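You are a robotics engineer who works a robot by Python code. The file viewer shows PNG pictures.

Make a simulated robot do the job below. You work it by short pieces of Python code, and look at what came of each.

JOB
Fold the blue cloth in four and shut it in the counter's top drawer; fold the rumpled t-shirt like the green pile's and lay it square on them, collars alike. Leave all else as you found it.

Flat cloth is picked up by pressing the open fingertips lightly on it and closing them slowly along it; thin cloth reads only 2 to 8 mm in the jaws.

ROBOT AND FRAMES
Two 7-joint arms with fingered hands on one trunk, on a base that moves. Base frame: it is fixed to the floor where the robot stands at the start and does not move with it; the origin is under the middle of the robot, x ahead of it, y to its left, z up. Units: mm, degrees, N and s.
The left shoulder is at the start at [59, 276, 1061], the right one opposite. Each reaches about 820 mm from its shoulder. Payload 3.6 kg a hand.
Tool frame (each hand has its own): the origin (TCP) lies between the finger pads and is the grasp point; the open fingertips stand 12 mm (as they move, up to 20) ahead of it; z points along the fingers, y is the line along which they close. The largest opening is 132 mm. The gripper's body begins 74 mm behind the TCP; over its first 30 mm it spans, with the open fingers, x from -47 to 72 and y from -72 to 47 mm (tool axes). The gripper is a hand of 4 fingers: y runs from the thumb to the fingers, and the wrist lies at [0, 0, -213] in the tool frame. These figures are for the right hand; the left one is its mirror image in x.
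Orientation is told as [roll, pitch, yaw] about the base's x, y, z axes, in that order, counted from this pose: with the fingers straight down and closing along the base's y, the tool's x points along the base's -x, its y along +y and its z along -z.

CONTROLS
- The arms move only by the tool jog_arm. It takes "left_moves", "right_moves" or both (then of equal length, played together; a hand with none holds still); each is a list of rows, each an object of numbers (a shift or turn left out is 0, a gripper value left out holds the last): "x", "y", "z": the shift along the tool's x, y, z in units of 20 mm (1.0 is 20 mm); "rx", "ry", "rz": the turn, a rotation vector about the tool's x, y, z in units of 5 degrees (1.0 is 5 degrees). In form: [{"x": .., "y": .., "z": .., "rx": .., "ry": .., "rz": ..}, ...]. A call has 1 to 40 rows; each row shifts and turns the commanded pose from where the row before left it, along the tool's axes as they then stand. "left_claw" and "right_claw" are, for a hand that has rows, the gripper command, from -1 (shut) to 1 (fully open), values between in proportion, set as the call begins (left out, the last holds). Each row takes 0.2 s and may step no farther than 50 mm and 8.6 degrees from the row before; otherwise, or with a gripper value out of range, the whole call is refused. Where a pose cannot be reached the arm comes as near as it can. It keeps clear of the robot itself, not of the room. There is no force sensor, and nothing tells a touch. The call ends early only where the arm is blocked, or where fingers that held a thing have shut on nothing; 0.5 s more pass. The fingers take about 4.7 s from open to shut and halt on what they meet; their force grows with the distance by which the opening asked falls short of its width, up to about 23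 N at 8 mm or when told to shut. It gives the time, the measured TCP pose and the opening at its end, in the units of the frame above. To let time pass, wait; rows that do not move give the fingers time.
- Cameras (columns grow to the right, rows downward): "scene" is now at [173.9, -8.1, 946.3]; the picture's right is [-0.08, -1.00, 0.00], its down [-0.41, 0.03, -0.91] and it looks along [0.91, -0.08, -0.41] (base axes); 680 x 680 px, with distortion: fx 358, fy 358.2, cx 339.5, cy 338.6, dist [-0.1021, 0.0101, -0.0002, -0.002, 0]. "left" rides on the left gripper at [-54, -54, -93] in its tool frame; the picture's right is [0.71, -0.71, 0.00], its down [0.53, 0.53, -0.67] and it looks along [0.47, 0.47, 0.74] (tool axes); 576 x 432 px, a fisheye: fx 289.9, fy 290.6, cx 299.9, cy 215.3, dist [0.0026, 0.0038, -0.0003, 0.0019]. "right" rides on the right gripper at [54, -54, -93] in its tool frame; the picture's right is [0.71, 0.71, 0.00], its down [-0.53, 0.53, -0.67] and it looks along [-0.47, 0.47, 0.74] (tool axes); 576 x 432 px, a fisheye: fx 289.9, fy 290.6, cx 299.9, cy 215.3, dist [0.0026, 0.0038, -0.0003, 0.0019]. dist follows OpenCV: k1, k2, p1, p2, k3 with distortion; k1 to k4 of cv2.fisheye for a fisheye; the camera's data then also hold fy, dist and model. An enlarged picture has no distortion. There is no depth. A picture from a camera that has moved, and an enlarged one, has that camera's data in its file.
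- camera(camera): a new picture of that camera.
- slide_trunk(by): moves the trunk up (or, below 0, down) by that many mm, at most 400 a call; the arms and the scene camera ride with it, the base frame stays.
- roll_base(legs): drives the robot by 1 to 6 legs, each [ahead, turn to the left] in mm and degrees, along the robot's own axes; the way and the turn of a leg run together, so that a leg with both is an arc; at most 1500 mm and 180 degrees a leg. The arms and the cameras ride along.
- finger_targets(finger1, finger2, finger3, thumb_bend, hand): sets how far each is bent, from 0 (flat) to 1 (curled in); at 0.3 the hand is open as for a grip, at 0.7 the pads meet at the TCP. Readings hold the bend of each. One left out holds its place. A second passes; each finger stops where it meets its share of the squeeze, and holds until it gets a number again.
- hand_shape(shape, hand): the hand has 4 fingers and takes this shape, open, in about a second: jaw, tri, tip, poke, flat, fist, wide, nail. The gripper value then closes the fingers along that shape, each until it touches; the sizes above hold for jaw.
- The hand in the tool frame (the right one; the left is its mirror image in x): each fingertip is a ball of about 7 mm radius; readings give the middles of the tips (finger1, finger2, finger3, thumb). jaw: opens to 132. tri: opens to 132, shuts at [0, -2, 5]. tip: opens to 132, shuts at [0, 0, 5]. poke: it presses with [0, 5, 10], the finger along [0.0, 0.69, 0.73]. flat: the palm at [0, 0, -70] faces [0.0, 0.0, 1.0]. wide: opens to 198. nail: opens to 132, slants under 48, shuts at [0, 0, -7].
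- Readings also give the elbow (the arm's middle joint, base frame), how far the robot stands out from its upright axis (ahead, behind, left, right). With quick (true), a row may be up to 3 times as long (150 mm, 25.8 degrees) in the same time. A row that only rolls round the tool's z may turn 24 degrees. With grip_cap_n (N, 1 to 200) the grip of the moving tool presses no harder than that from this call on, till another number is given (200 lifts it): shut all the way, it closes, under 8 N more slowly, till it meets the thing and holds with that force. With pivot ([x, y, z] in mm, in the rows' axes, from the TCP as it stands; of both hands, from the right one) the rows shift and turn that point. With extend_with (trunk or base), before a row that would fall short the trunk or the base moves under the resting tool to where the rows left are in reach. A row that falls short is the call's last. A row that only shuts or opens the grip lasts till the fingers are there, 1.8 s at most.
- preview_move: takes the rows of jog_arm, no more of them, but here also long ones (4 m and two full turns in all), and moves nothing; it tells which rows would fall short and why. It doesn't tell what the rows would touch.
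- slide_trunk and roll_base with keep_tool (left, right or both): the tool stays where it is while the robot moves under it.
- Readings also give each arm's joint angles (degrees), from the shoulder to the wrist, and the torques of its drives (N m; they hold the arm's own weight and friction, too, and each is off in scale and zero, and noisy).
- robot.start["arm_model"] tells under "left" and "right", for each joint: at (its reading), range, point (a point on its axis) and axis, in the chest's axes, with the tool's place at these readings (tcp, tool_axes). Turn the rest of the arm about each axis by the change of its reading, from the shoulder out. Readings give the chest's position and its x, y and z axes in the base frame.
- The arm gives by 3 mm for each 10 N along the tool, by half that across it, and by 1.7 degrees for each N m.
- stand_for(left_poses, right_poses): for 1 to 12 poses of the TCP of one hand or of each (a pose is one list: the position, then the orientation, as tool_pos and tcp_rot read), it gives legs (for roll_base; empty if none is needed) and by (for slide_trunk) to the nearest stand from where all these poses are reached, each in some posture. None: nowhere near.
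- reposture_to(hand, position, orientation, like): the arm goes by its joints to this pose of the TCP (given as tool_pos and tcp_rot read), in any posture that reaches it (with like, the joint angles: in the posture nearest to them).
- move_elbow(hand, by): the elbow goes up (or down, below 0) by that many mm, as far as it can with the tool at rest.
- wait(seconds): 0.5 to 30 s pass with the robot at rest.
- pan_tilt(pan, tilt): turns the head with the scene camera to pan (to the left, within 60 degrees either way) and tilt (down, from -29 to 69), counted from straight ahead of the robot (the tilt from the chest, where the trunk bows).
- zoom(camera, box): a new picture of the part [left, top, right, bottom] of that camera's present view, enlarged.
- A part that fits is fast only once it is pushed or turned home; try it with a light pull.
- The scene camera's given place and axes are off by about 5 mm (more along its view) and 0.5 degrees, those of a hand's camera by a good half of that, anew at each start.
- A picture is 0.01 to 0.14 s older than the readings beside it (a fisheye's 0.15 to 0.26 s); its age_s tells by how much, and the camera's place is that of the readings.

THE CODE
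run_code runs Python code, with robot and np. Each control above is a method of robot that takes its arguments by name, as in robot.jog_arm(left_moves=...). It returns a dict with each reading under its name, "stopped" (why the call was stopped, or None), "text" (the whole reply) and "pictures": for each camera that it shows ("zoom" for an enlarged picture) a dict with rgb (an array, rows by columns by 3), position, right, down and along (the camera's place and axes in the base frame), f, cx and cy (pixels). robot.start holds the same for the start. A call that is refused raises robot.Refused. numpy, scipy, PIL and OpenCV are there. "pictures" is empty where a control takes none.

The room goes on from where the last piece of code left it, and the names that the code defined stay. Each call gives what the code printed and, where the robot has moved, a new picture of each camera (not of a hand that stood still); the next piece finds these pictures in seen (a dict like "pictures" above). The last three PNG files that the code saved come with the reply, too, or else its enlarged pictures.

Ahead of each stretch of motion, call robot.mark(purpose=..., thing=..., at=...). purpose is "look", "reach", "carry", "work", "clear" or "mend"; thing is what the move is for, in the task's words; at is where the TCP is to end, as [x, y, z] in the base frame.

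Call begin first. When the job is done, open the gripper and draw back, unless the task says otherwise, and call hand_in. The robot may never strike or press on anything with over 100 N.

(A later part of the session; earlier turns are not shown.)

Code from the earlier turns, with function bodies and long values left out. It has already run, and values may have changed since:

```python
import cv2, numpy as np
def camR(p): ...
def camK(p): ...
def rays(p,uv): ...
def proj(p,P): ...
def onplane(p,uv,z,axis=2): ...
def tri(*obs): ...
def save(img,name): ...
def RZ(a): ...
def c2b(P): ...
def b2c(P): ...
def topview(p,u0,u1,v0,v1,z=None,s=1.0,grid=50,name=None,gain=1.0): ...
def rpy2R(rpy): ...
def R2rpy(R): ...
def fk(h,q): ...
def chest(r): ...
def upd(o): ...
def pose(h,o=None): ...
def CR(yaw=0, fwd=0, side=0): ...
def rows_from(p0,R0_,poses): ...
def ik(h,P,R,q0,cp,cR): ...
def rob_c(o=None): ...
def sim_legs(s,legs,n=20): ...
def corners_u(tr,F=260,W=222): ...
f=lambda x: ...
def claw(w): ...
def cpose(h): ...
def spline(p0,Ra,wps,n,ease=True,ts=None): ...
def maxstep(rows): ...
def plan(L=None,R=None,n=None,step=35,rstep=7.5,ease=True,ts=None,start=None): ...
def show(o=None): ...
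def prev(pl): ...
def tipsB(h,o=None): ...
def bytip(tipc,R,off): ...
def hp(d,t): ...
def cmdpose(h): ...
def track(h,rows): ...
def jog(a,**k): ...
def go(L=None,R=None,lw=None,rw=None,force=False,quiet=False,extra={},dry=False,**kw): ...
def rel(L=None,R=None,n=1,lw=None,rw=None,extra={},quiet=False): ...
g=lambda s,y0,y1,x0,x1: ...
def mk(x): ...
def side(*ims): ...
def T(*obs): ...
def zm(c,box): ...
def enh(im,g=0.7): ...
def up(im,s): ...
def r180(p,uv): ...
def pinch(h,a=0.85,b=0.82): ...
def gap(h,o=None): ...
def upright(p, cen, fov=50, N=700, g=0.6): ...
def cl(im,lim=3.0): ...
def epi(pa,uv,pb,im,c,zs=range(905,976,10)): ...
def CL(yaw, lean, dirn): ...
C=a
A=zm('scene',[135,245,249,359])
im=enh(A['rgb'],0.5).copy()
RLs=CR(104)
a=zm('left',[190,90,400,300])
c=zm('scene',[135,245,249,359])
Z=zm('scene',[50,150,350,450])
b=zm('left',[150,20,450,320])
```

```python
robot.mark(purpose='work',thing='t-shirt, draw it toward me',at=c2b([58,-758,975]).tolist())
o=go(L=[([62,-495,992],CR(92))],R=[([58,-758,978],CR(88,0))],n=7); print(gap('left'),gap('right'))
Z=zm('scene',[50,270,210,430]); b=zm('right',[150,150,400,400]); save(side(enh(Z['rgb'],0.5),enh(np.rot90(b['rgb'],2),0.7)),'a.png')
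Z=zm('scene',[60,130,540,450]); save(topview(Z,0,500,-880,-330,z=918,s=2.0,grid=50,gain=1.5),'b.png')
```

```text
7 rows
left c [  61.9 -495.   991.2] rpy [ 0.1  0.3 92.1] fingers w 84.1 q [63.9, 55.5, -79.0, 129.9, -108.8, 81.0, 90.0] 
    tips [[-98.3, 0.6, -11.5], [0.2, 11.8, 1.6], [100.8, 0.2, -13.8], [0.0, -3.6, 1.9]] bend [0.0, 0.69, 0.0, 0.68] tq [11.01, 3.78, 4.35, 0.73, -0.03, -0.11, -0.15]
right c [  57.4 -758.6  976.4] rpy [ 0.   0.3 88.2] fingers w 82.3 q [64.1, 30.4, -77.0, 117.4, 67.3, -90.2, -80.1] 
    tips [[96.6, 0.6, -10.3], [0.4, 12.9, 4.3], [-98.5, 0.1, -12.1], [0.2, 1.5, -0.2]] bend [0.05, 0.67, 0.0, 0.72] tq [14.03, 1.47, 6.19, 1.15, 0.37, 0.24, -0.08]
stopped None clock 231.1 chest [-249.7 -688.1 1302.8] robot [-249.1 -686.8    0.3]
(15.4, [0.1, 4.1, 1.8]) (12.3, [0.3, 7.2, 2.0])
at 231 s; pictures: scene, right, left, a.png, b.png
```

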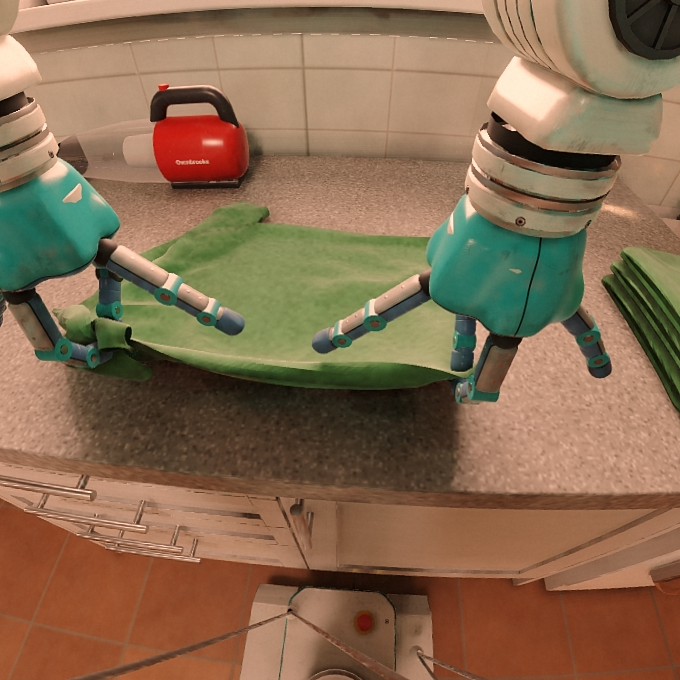

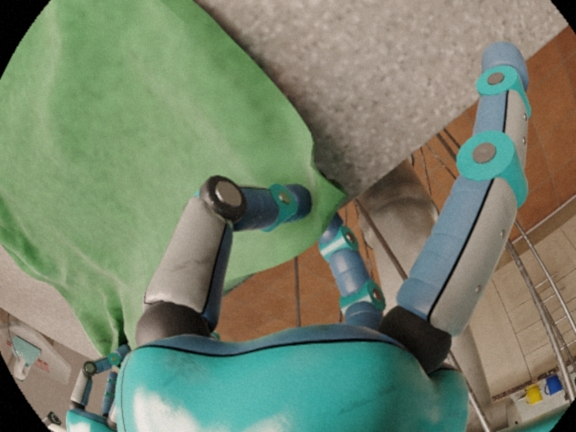

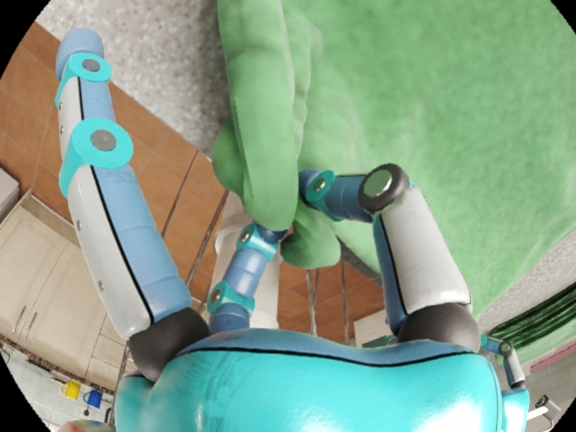

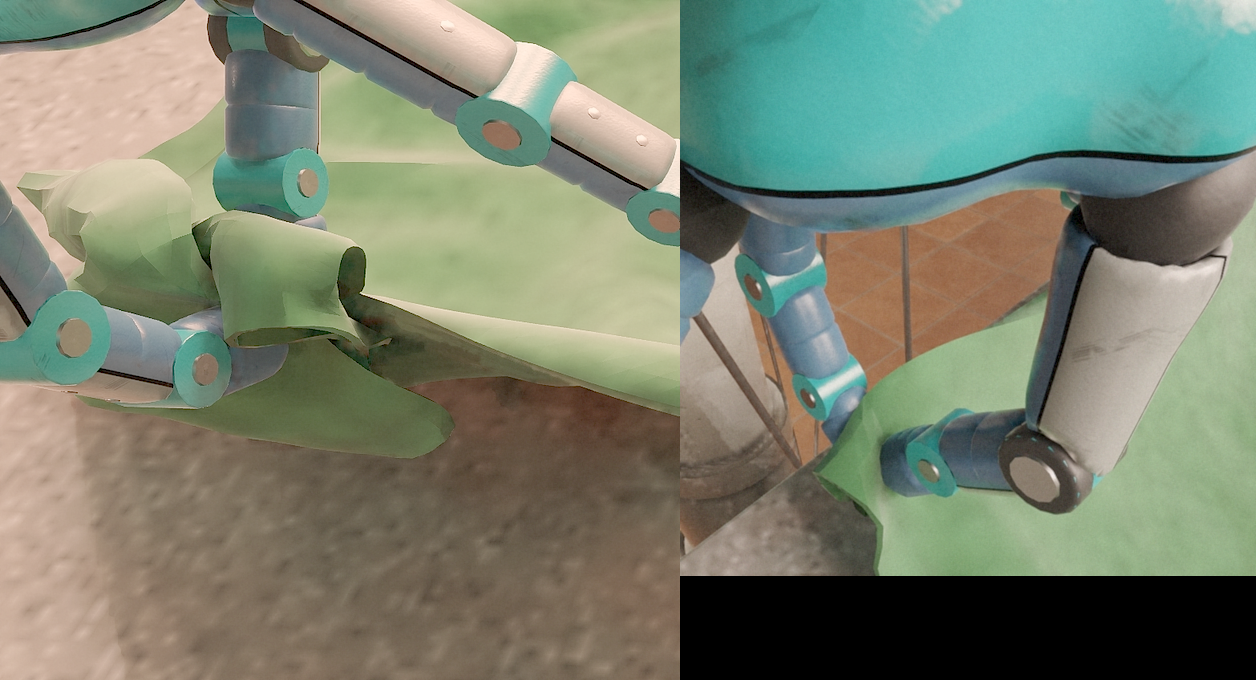

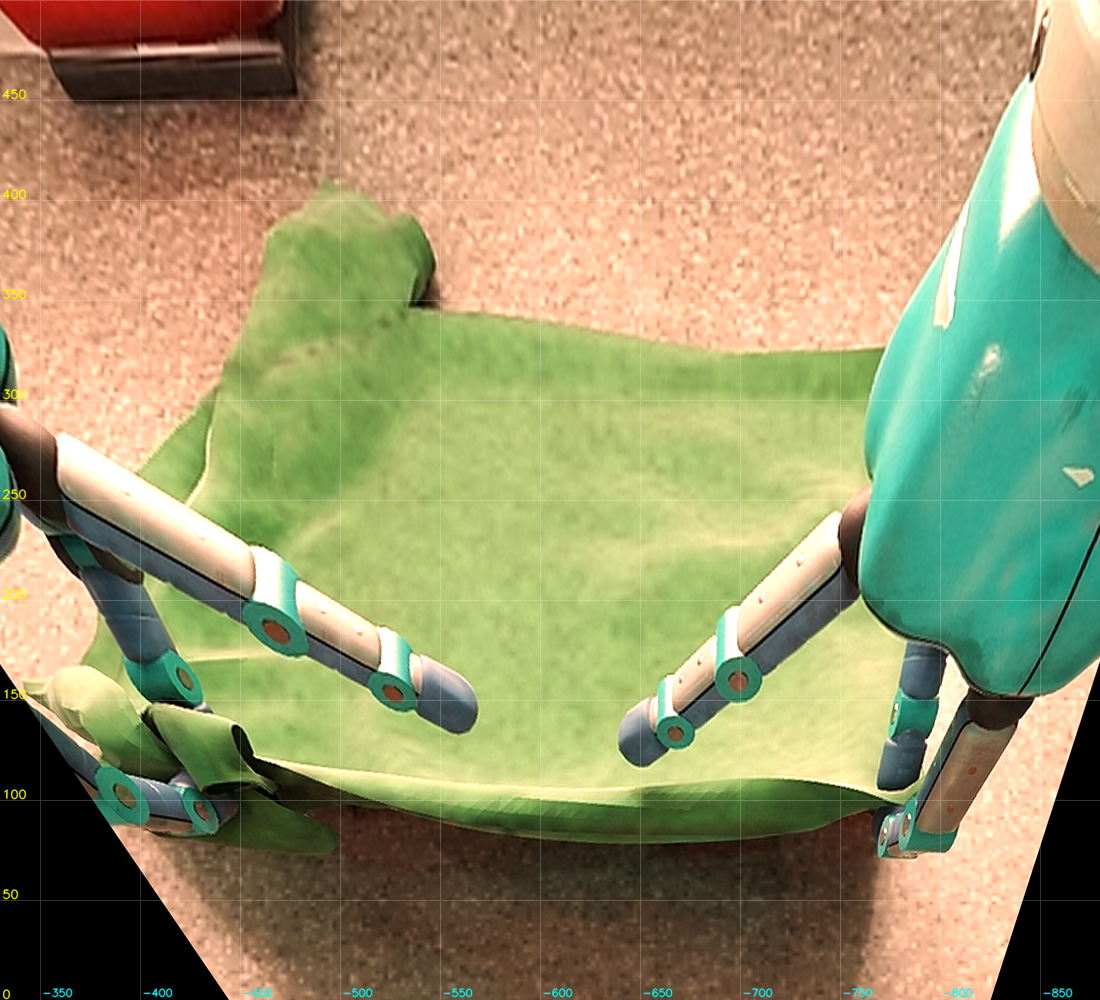

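```python
robot.mark(purpose='clear',thing="t-shirt's near sleeve",at=c2b([60,-470,1030]).tolist())
o=go(L=[([58,-492,968],CR(92))],R=[([52,-760,955],CR(88,0))],n=3,quiet=True)
o=rel(L=[0,0,0],n=7,lw=60,quiet=True)
o=go(L=[([56,-488,1000],CR(92)),([50,-470,1030],CR(100))],n=6)
Z=zm('scene',[60,250,260,450]); b=zm('left',[150,0,450,320]); save(side(enh(Z['rgb'],0.55),enh(b['rgb'],0.85)),'a.png')
```

```text
6 rows
left c [  50.  -469.4 1029.5] rpy [ 0.   0.3 99.7] tip w 61.0 q [65.6, 63.1, -75.5, 136.2, -103.5, 82.1, 96.5] 
    tips [[-95.9, -0.1, -8.7], [0.2, 37.4, 5.3], [95.6, -0.1, -10.6], [-0.1, -37.6, 5.0]] bend [0.05, 0.52, 0.05, 0.52] tq [10.4, 4.82, 4.71, 0.38, 0.03, -0.16, -0.17]
right c [  51.3 -760.7  953.9] rpy [ 0.   0.3 88.2] fingers w 82.3 q [61.8, 30.0, -79.4, 116.6, 64.0, -88.3, -80.2] 
    tips [[96.6, 0.6, -10.3], [0.4, 12.9, 4.3], [-98.5, 0.1, -12.1], [0.2, 1.5, -0.2]] bend [0.05, 0.67, 0.0, 0.72] tq [13.1, 1.55, 5.77, 2.12, 0.28, 0.21, -0.08]
stopped None clock 236.1 chest [-249.7 -688.2 1303.4] robot [-249.1 -686.8    0.3]
at 236 s; pictures: scene, right, left, a.png
```

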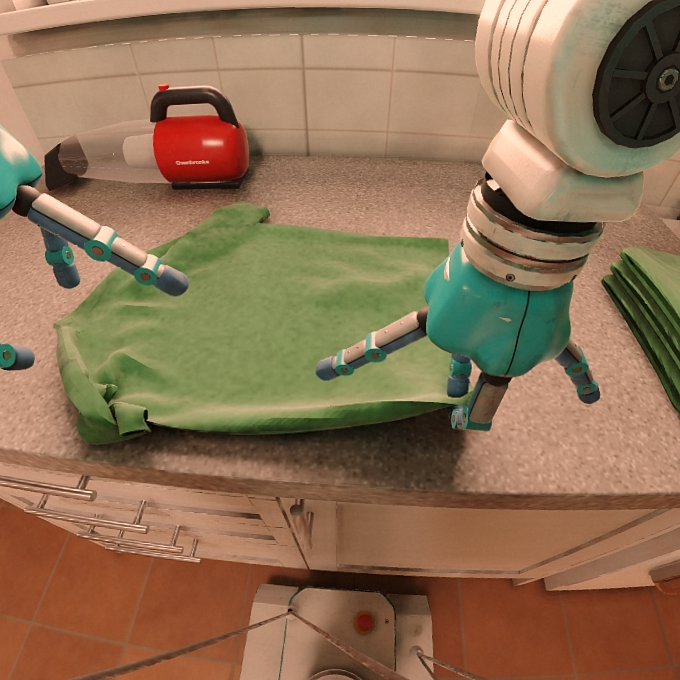

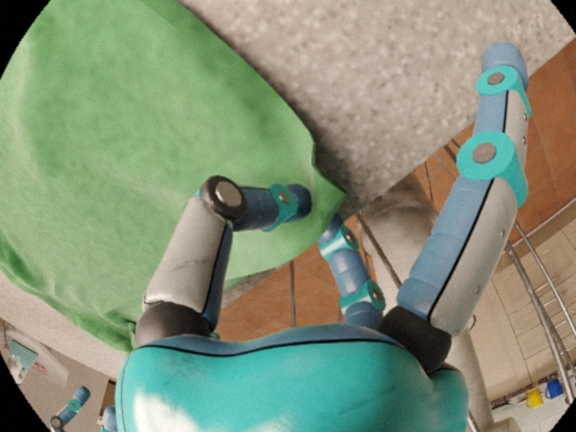

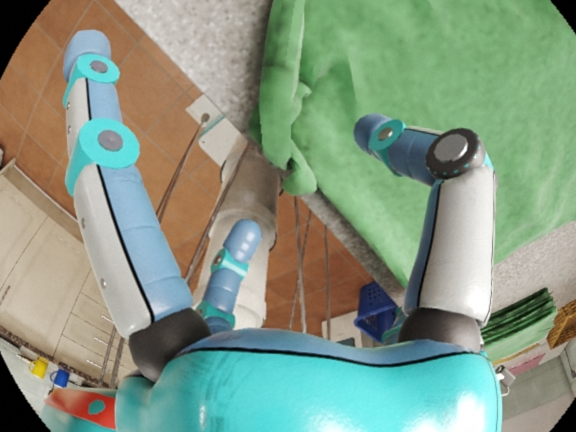

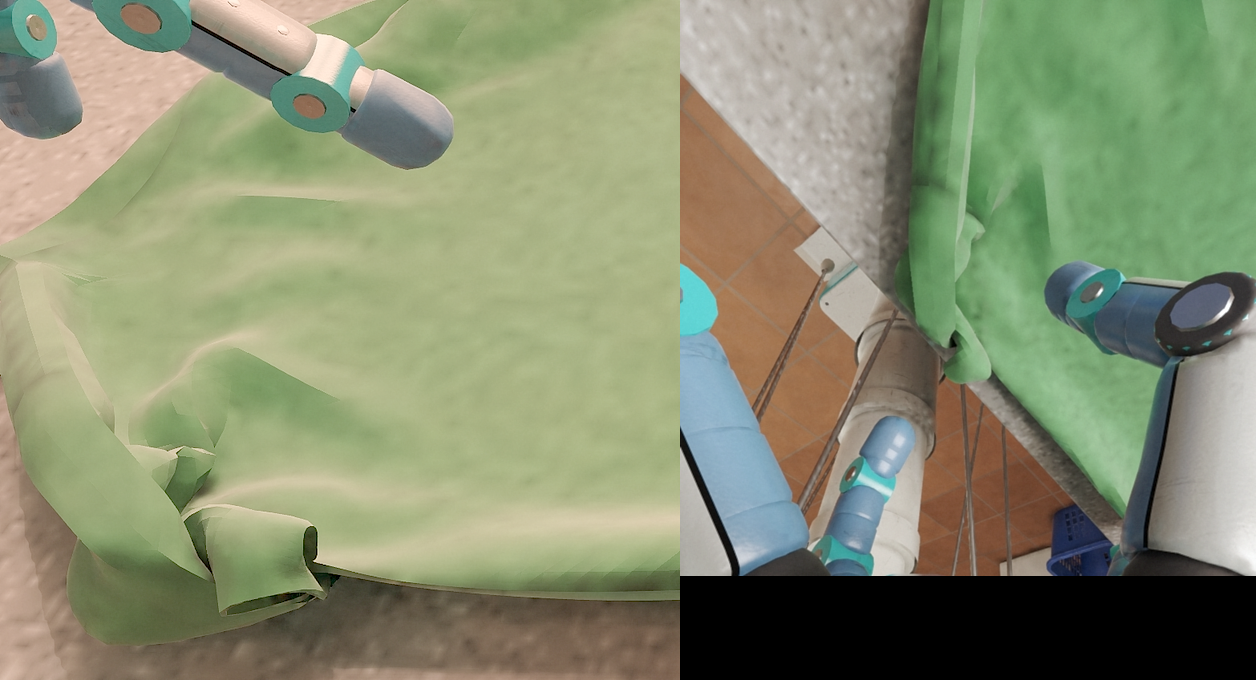

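```python
S31=seen['scene']; L31=seen['left']
A=zm('scene',[55,340,169,454]); C=zm('left',[235,60,345,205]); C2=zm('left',[245,0,345,110])
save(up(enh(A['rgb'],0.5),1.5),'a.png'); save(side(up(enh(C['rgb'],0.8),1.4),up(enh(C2['rgb'],0.8),1.4)),'b.png')
Z=zm('scene',[40,180,500,460]); save(topview(Z,0,450,-820,-330,z=918,s=2.2,grid=50,gain=1.5),'c.png')
```

```text
at 236 s; pictures: a.png, b.png, c.png
```

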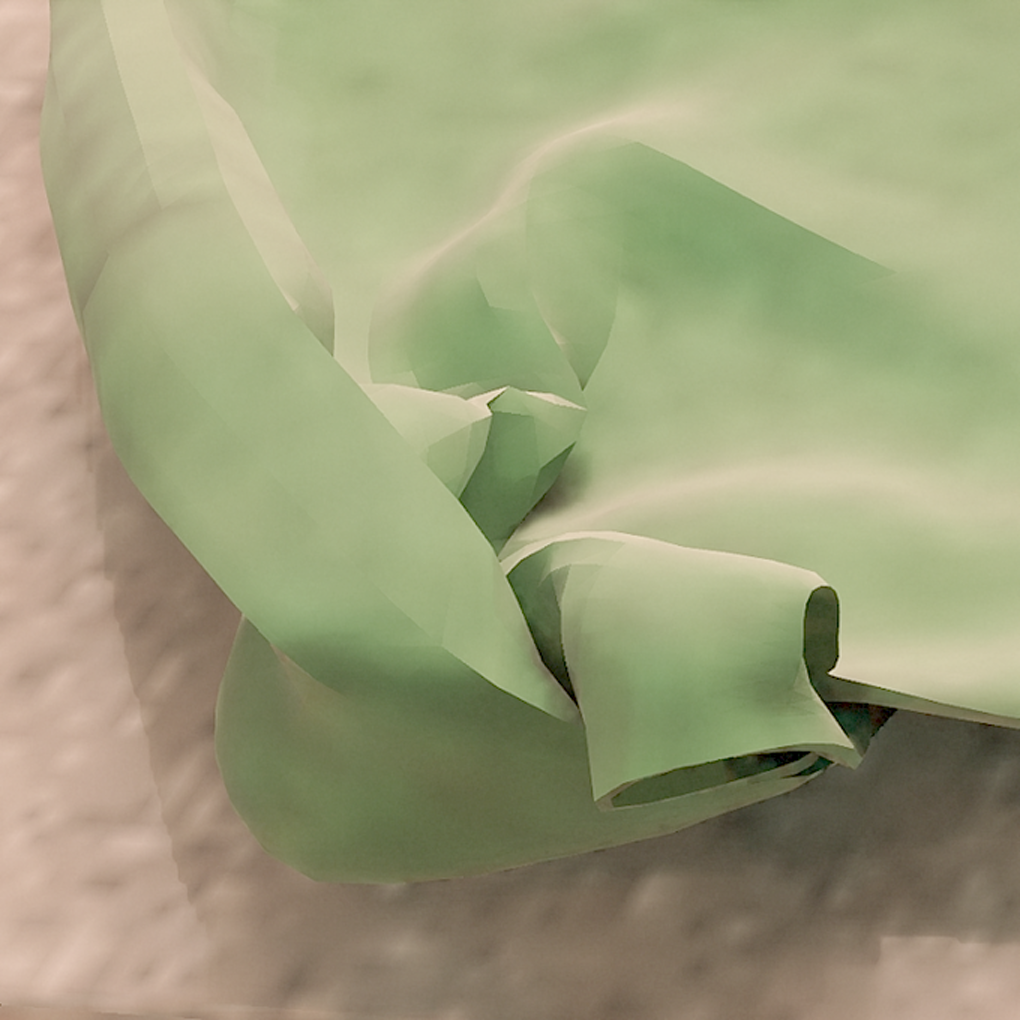

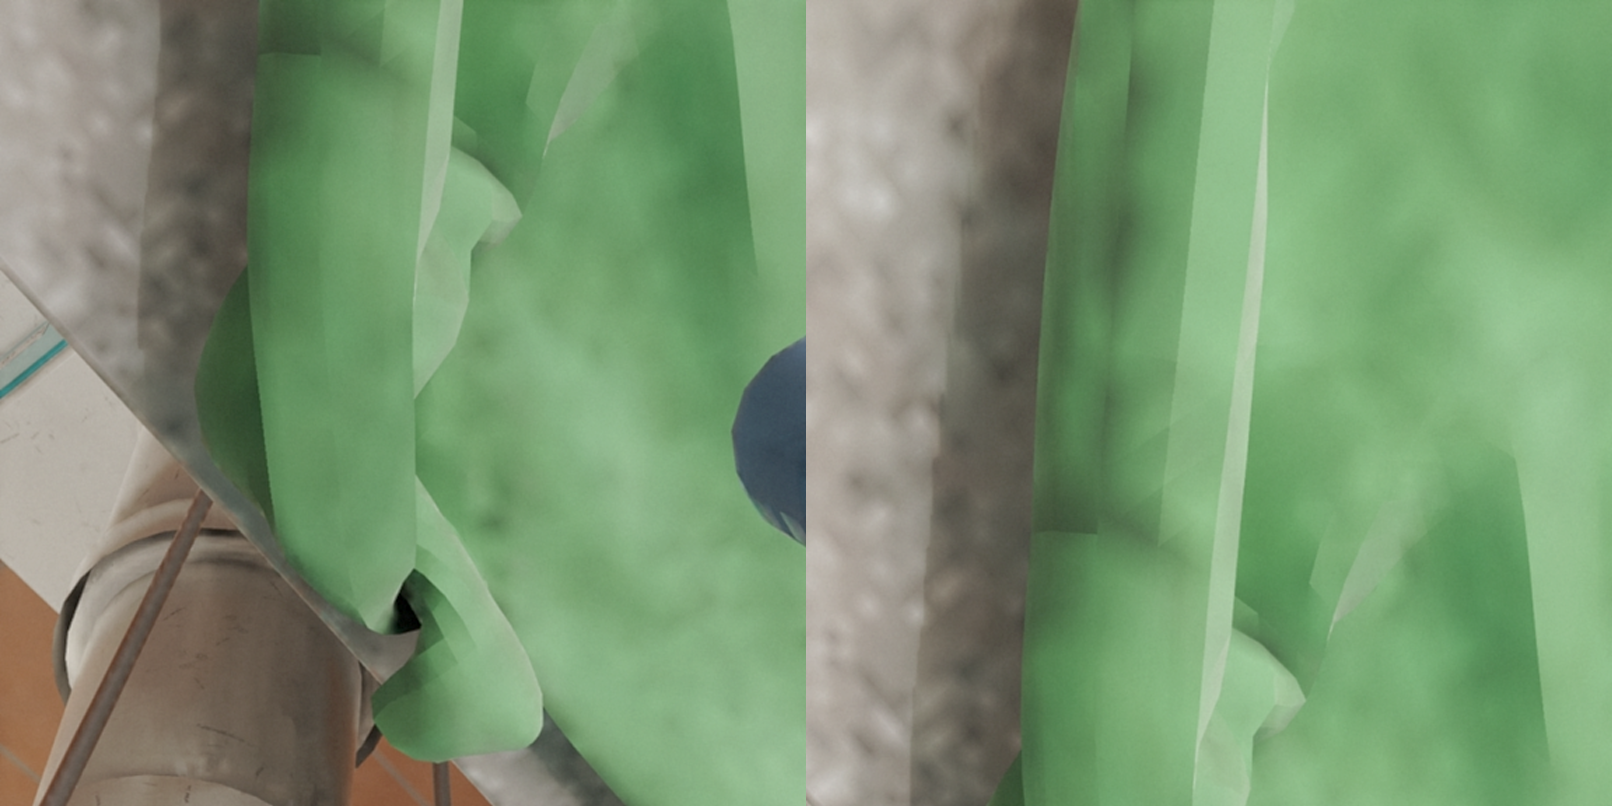

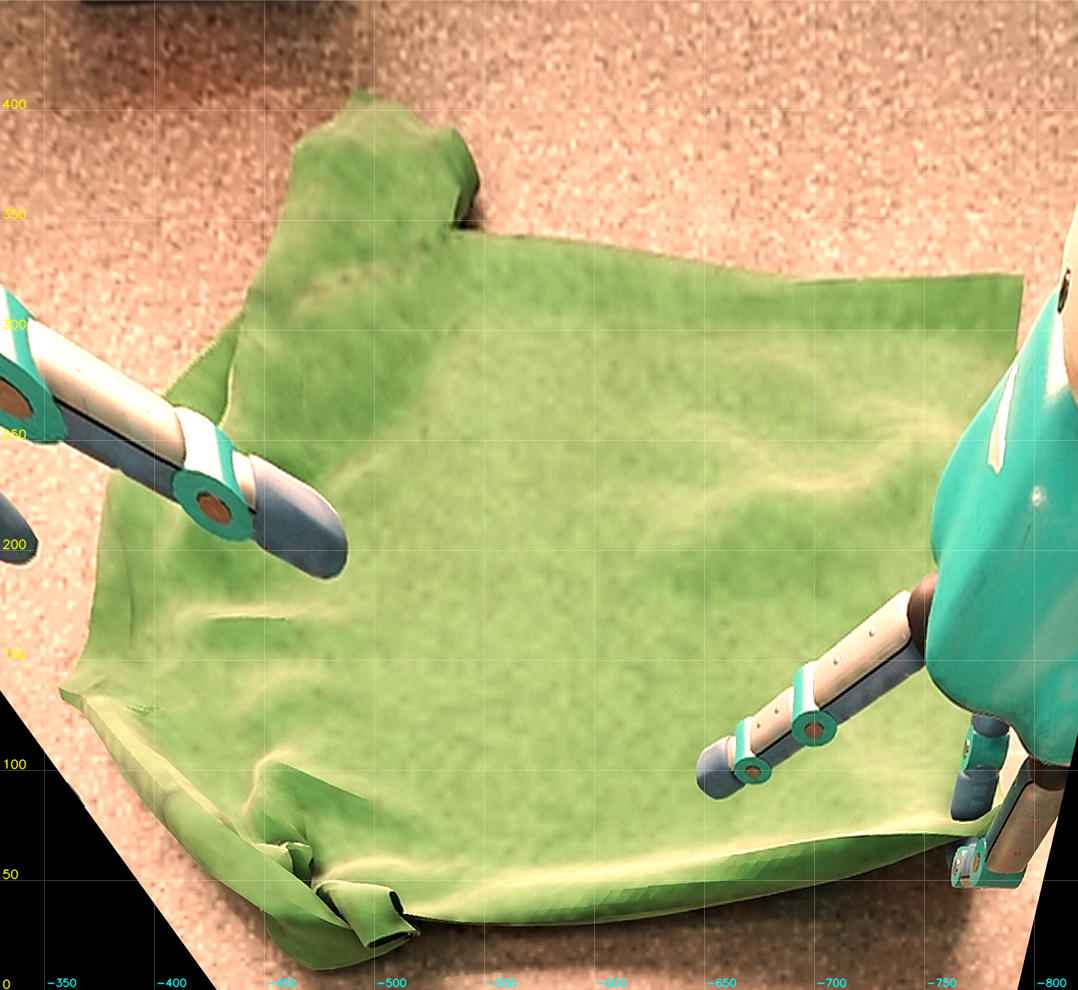

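```python
print('armhole seam',T((A,(170/1.5,205/1.5)),(C2,((1150-806)/1.4,535/1.4))))
print('crumple tip',T((A,(583/1.5,408/1.5)),(C,(520/1.4,215/1.4))))
print('roll tip',T((A,(572/1.5,718/1.5)),(C,(375/1.4,630/1.4))))
print('tongue left',T((A,(600/1.5,803/1.5)),(C,(375/1.4,715/1.4))))
print('bulge',T((A,(225/1.5,780/1.5)),(C,(197/1.4,390/1.4))))
print('bulge/roll',T((A,(245/1.5,615/1.5)),(C,(247/1.4,268/1.4))))
print('ridge',T((A,(640/1.5,143/1.5)),(C2,((1515-806)/1.4,458/1.4))))
a=topview(C,0,110,-530,-400,z=935,s=6,grid=10); b=topview(C2,40,150,-490,-360,z=935,s=6,grid=10); save(side(a,b),'a.png')
```

```text
armhole seam (array([  66., -436.,  947.]), [3.1, 3.1])
crumple tip (array([  65., -468.,  916.]), [2.0, 2.0])
roll tip (array([  17., -501.,  936.]), [3.2, 3.2])
tongue left (array([   8., -511.,  940.]), [2.2, 2.2])
bulge (array([  15., -460.,  923.]), [2.8, 2.8])
bulge/roll (array([  32., -451.,  923.]), [3.1, 3.1])
ridge (array([ 101., -459.,  919.]), [1.7, 1.7])
at 236 s; pictures: a.png
```

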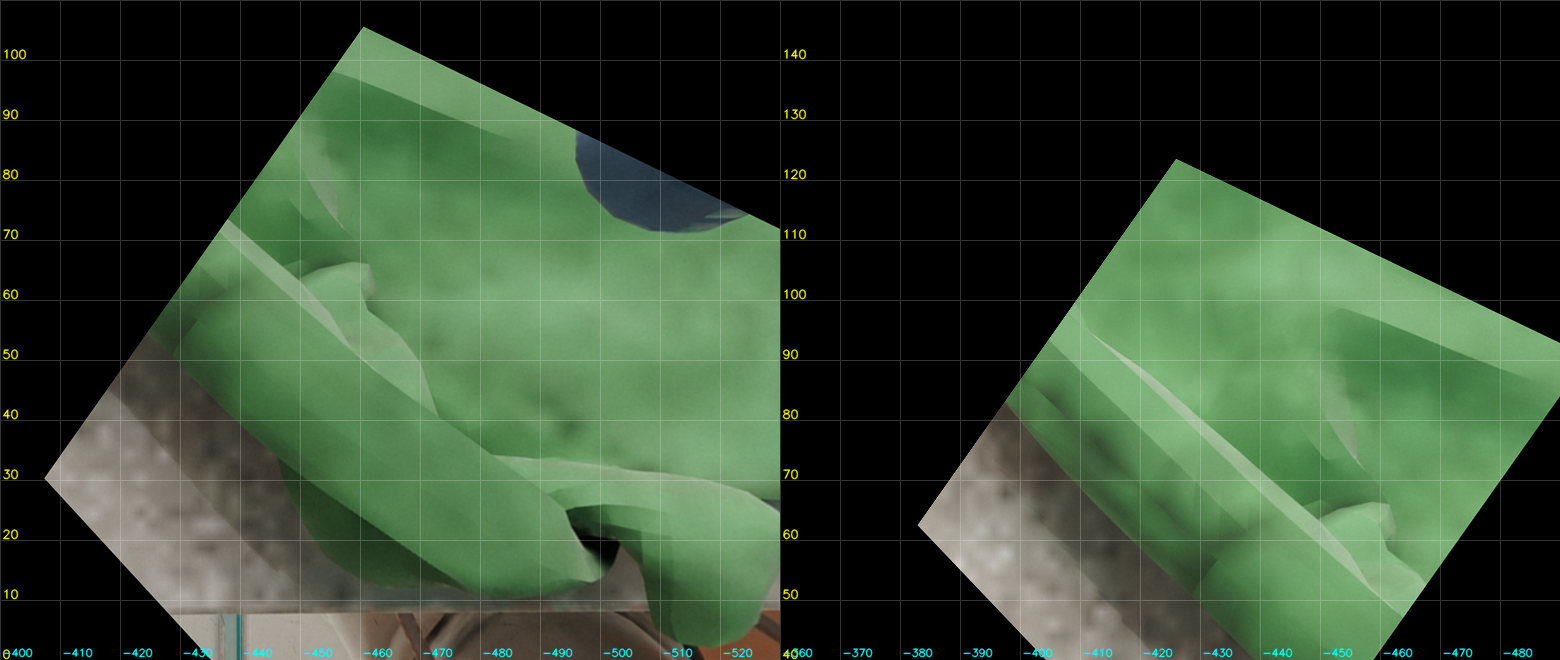

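```python
robot.mark(purpose='reach',thing="t-shirt's near shoulder",at=c2b([61,-437,940]).tolist())
RLs=CR(52)
o=go(L=[([60,-440,985],CR(60)),([61,-437,962],RLs),([61,-437,940],RLs)],lw=36,n=10,quiet=True)
a=zm('left',[190,90,400,300])
o=rel(L=[0,0,0],n=6,lw=8,quiet=True); print(gap('left'))
o=pinch('left'); print(gap('left'))
b=zm('left',[190,90,400,300])
if gap('left')[0]>10:
    robot.mark(purpose='work',thing="t-shirt's near sleeve, let it hang out",at=c2b([60,-425,1040]).tolist())
    o=go(L=[([58,-430,985],CR(58)),([60,-425,1040],CR(70))],R=[([55,-760,975],CR(88)),([62,-758,1000],CR(88))],n=8); print(gap('left'),gap('right'))
c=zm('scene',[0,200,260,460])
save(side(enh(a['rgb'],0.85),enh(b['rgb'],0.85),enh(c['rgb'],0.55)),'a.png')
```

```text
(14.8, [-0.5, -0.2, 2.3])
(13.6, [0.0, 1.7, 2.3])
8 rows
left c [  60.3 -424.5 1039.3] rpy [ 0.2  0.3 69.9] fingers w 83.0 q [67.3, 72.9, -77.4, 135.6, -99.6, 77.5, 57.3] 
    tips [[-97.1, -0.6, -11.4], [0.0, 8.4, 1.7], [96.7, 0.2, -11.0], [-0.8, -3.5, 2.7]] bend [0.05, 0.7, 0.04, 0.68] tq [10.08, 4.39, 3.96, -0.02, -0.18, -0.01, -0.12]
right c [  62.  -758.9  999. ] rpy [ 0.   0.3 88.2] fingers w 82.3 q [66.1, 31.1, -74.9, 118.2, 70.3, -91.5, -80.0] 
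    tips [[96.6, 0.6, -10.3], [0.4, 12.9, 4.3], [-98.5, 0.1, -12.1], [0.2, 1.5, -0.2]] bend [0.05, 0.67, 0.0, 0.72] tq [13.85, 3.08, 5.91, 1.28, 0.29, 0.16, -0.15]
stopped None clock 243.6 chest [-249.8 -688.3 1304.3] robot [-249.1 -686.8    0.3]
(12.0, [-0.4, 2.4, 2.2]) (12.3, [0.3, 7.2, 2.0])
at 244 s; pictures: scene, right, left, a.png
```

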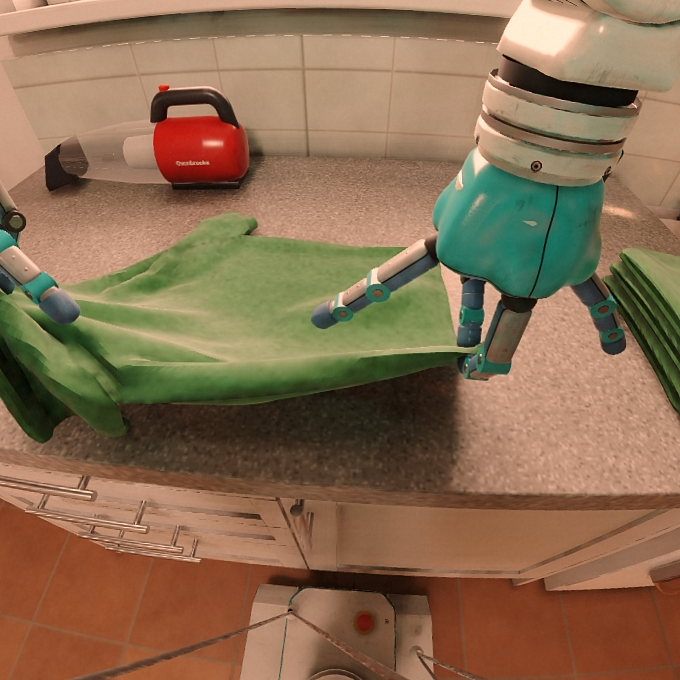

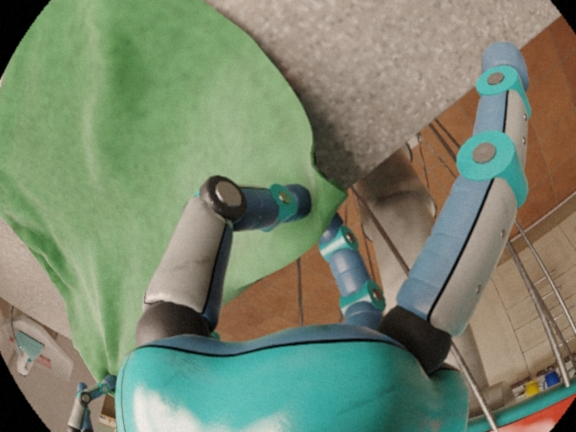

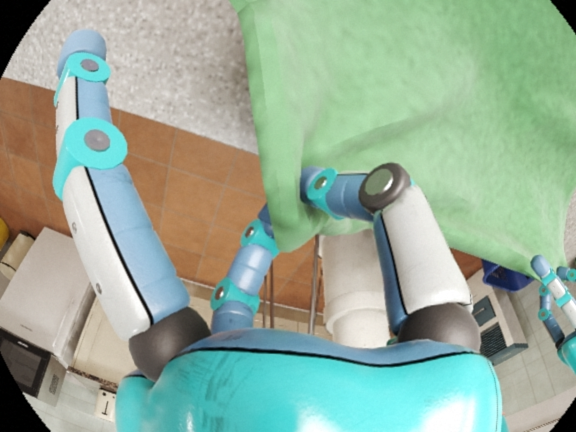

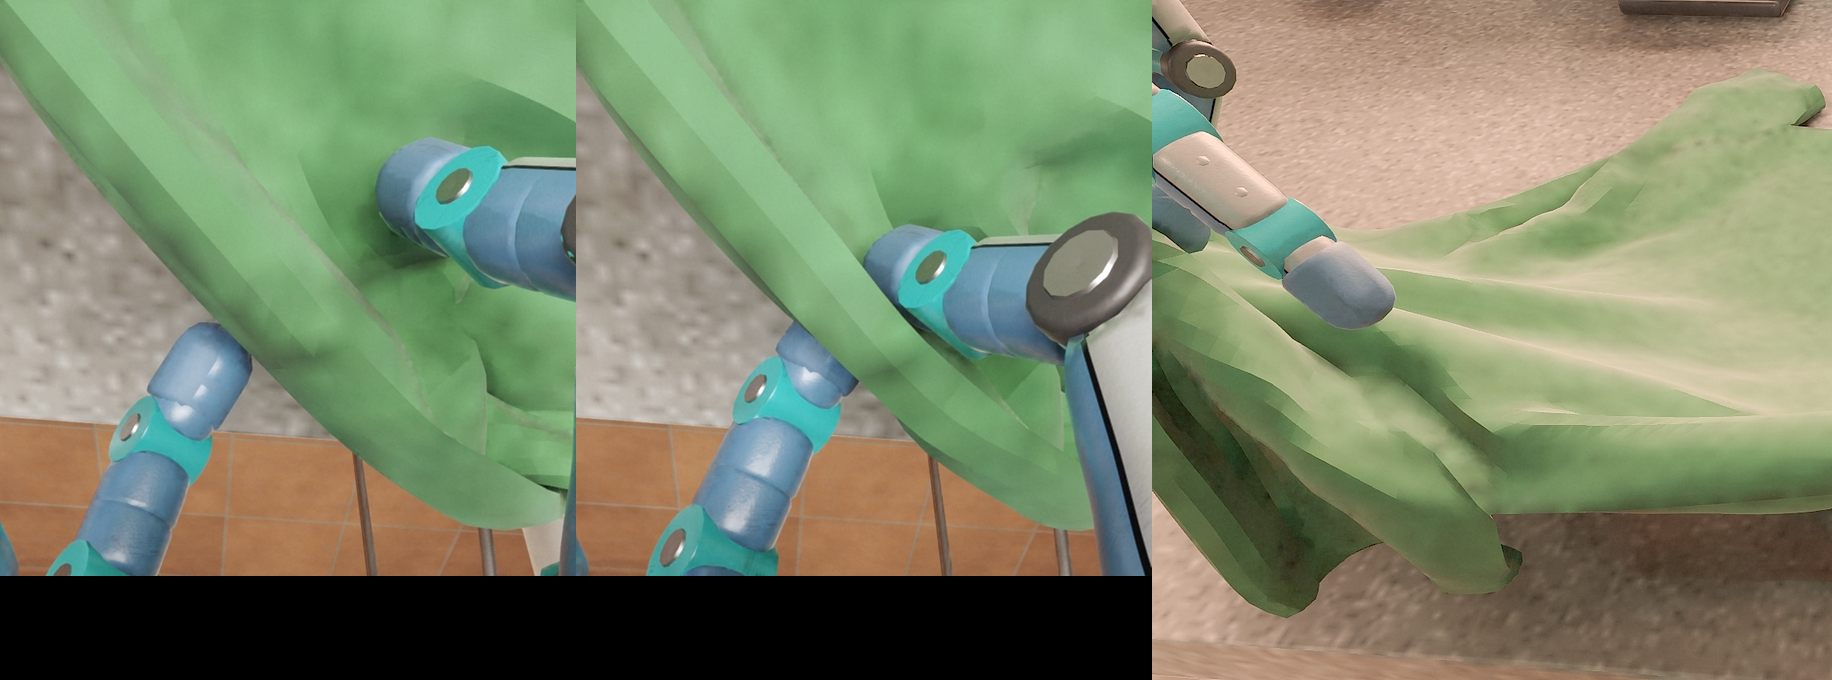

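```python
r=upd(robot.pan_tilt(pan=14,tilt=50))
S32=robot.camera(camera='scene')['pictures']['scene']
Z=zm('scene',[30,170,570,470]); save(topview(Z,-50,430,-830,-300,z=916,s=2.1,grid=50,gain=1.5),'c.png')
```

```text
at 246 s; pictures: scene, c.png
```

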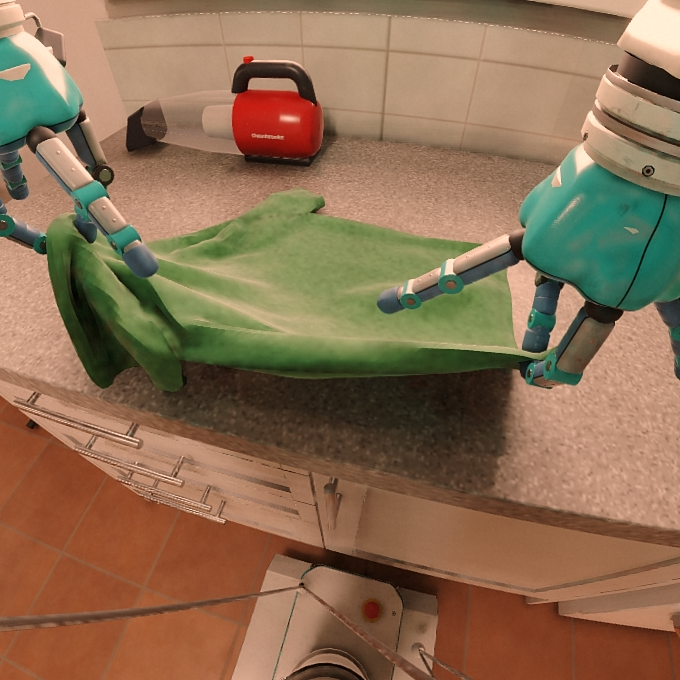

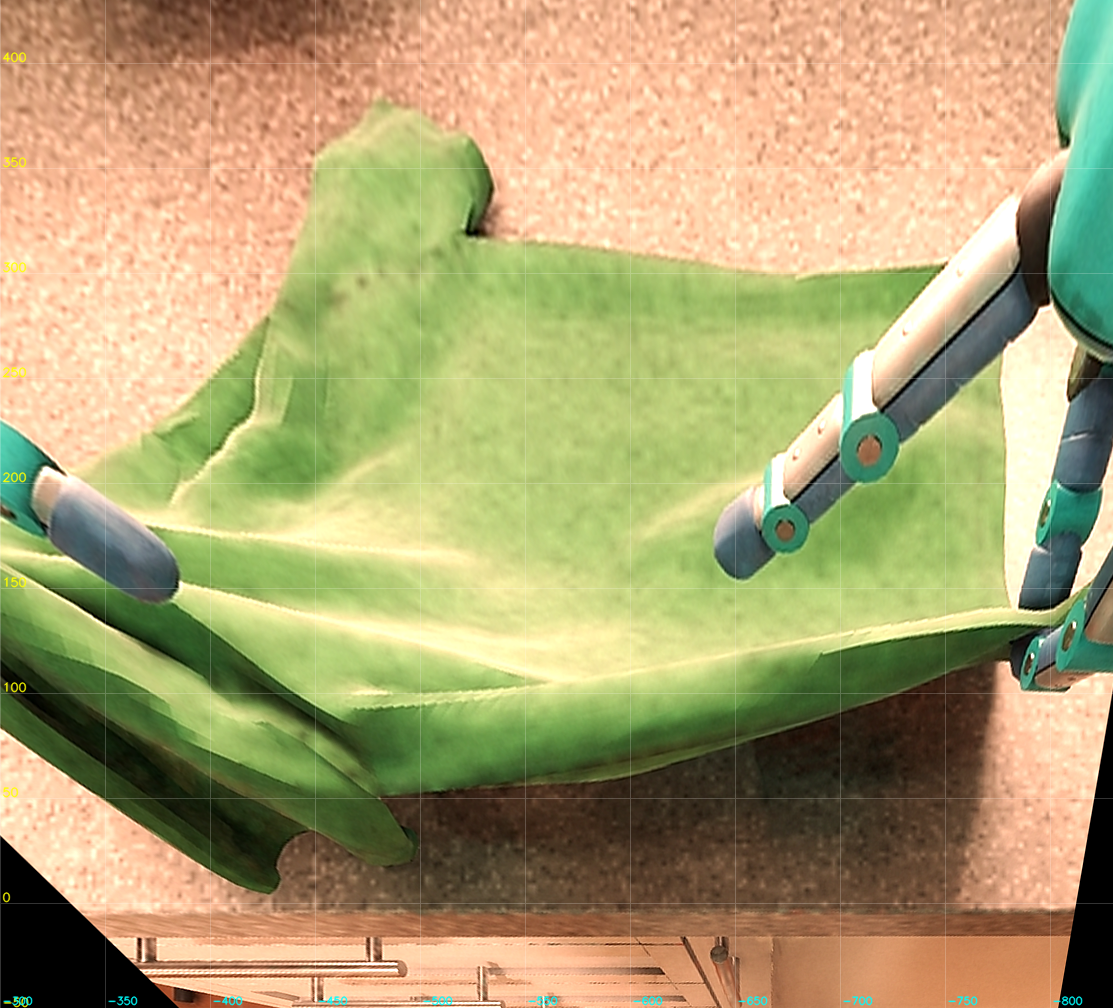

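```python
robot.mark(purpose='work',thing="t-shirt, fold the near side in",at=c2b([110,-759,938]).tolist())
o=go(L=[([92,-420,1015],CR(72)),([125,-417,982],CR(74)),([148,-416,952],CR(75))],R=[([58,-759,975],CR(88)),([85,-759,958],CR(88,6)),([110,-759,938],CR(88,12))],n=10,ts=[1,2,3],quiet=True)
robot.mark(purpose='reach',thing="t-shirt's near cuff",at=c2b([50,-450,930]).tolist())
o=rel(L=[0,0,2],n=5,lw=40,quiet=True)
o=go(L=[([140,-416,985],CR(75)),([70,-430,1010],CR(70))],n=7)
Z=zm('scene',[30,170,570,470]); save(topview(Z,-50,430,-830,-300,z=918,s=2.1,grid=50,gain=1.5),'c.png')
a=zm('scene',[70,250,270,450]); b=zm('left',[150,0,450,320]); save(side(enh(a['rgb'],0.55),enh(b['rgb'],0.85)),'a.png')
```

```text
7 rows
left c [  70.  -430.1 1009.3] rpy [ 0.1  0.5 70. ] tip w 41.2 q [64.7, 69.4, -79.2, 131.9, -103.8, 75.9, 57.0] 
    tips [[-96.0, 0.0, -9.2], [-0.3, 27.5, 5.1], [96.0, 0.9, -10.6], [0.1, -26.4, 4.9]] bend [0.06, 0.58, 0.06, 0.58] tq [9.69, 4.57, 4.36, -0.03, 0.05, -0.04, -0.16]
right c [ 110.  -759.5  936.6] rpy [-11.7  -0.3  88.2] fingers w 82.3 q [63.0, 29.7, -82.6, 111.8, 52.2, -84.5, -81.4] 
    tips [[96.6, 0.6, -10.3], [0.4, 12.9, 4.3], [-98.5, 0.1, -12.1], [0.2, 1.5, -0.2]] bend [0.05, 0.67, 0.0, 0.72] tq [13.76, 2.13, 5.49, 1.29, 0.09, 0.24, -0.14]
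stopped None clock 251.6 chest [-249.8 -688.3 1302.4] robot [-249.  -686.8    0.3]
at 252 s; pictures: scene, right, left, c.png, a.png
```

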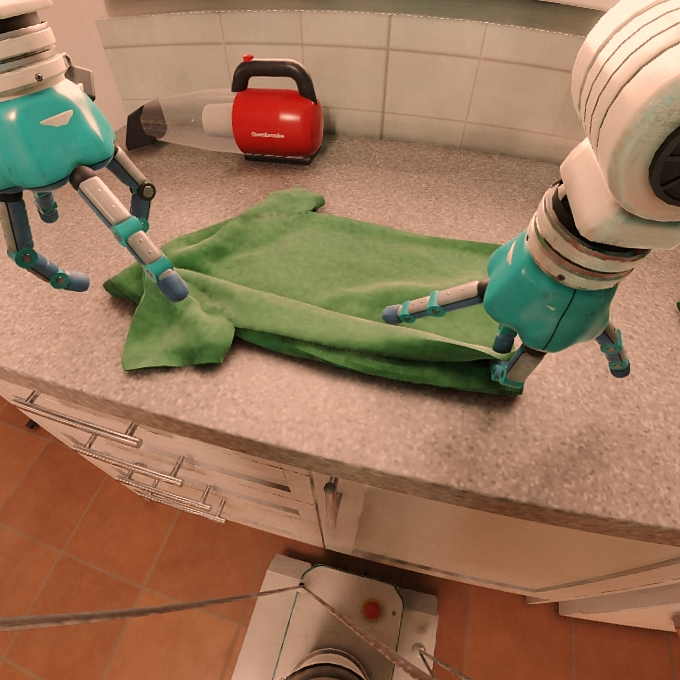

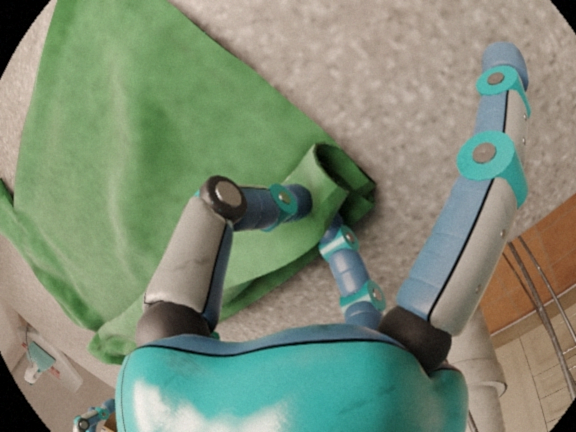

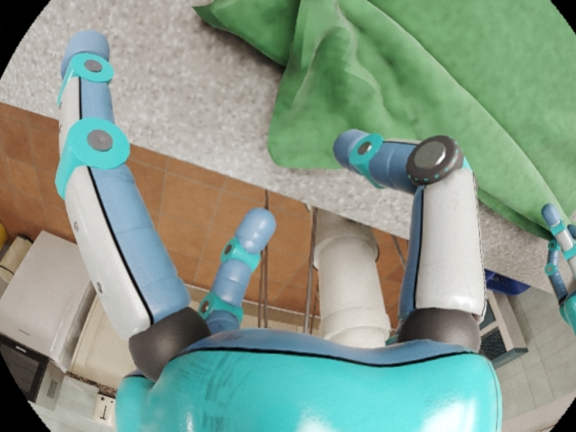

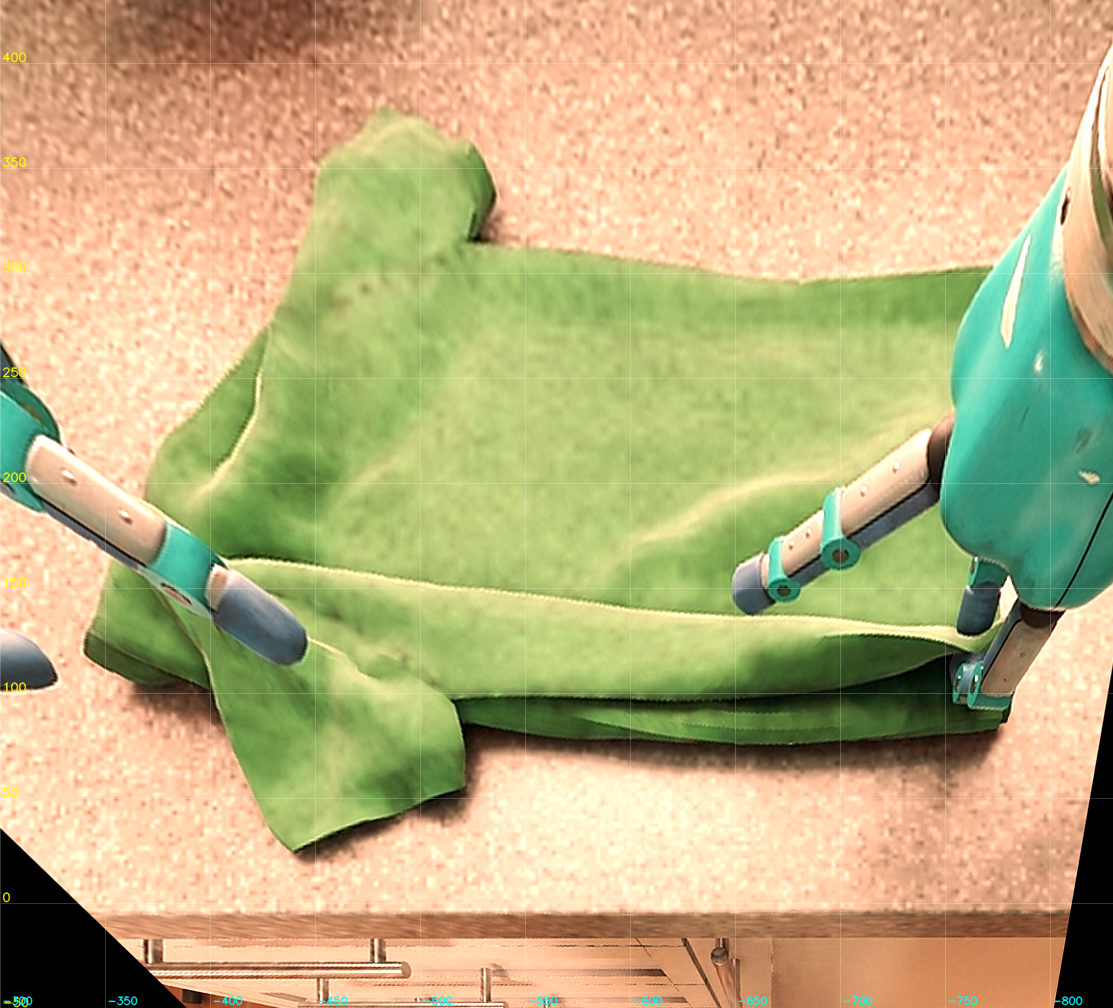

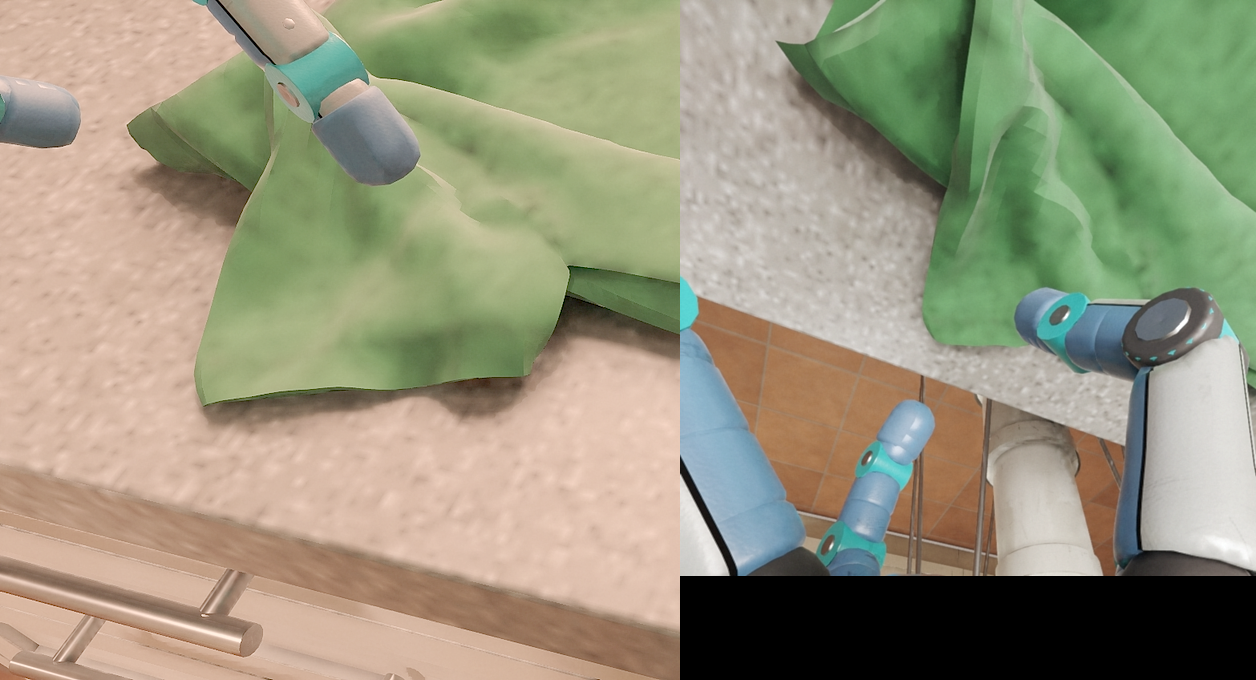

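```python
S33=seen['scene']; R33=seen['right']; L33=seen['left']
E=zm('right',[260,100,410,290]); D=zm('scene',[400,290,550,420]); C=zm('left',[180,0,400,200]); A=zm('scene',[90,215,250,385])
save(side(enh(E['rgb'],0.7),enh(D['rgb'],0.5)),'a.png')
print('N2',T((S33,(104,286)),(L33,(194,7))),'cuff top',T((S33,(130,371)),(L33,(275,167))))
save(side(topview(L33,0,200,-600,-320,z=918,s=3,grid=20),topview(R33,0,320,-820,-500,z=918,s=2.2,grid=20,gain=1.2)),'b.png')
```

```text
N2 (array([ 115., -343.,  919.]), [1.9, 1.9]) cuff top (array([  25., -436.,  912.]), [4.9, 4.9])
at 252 s; pictures: a.png, b.png
```

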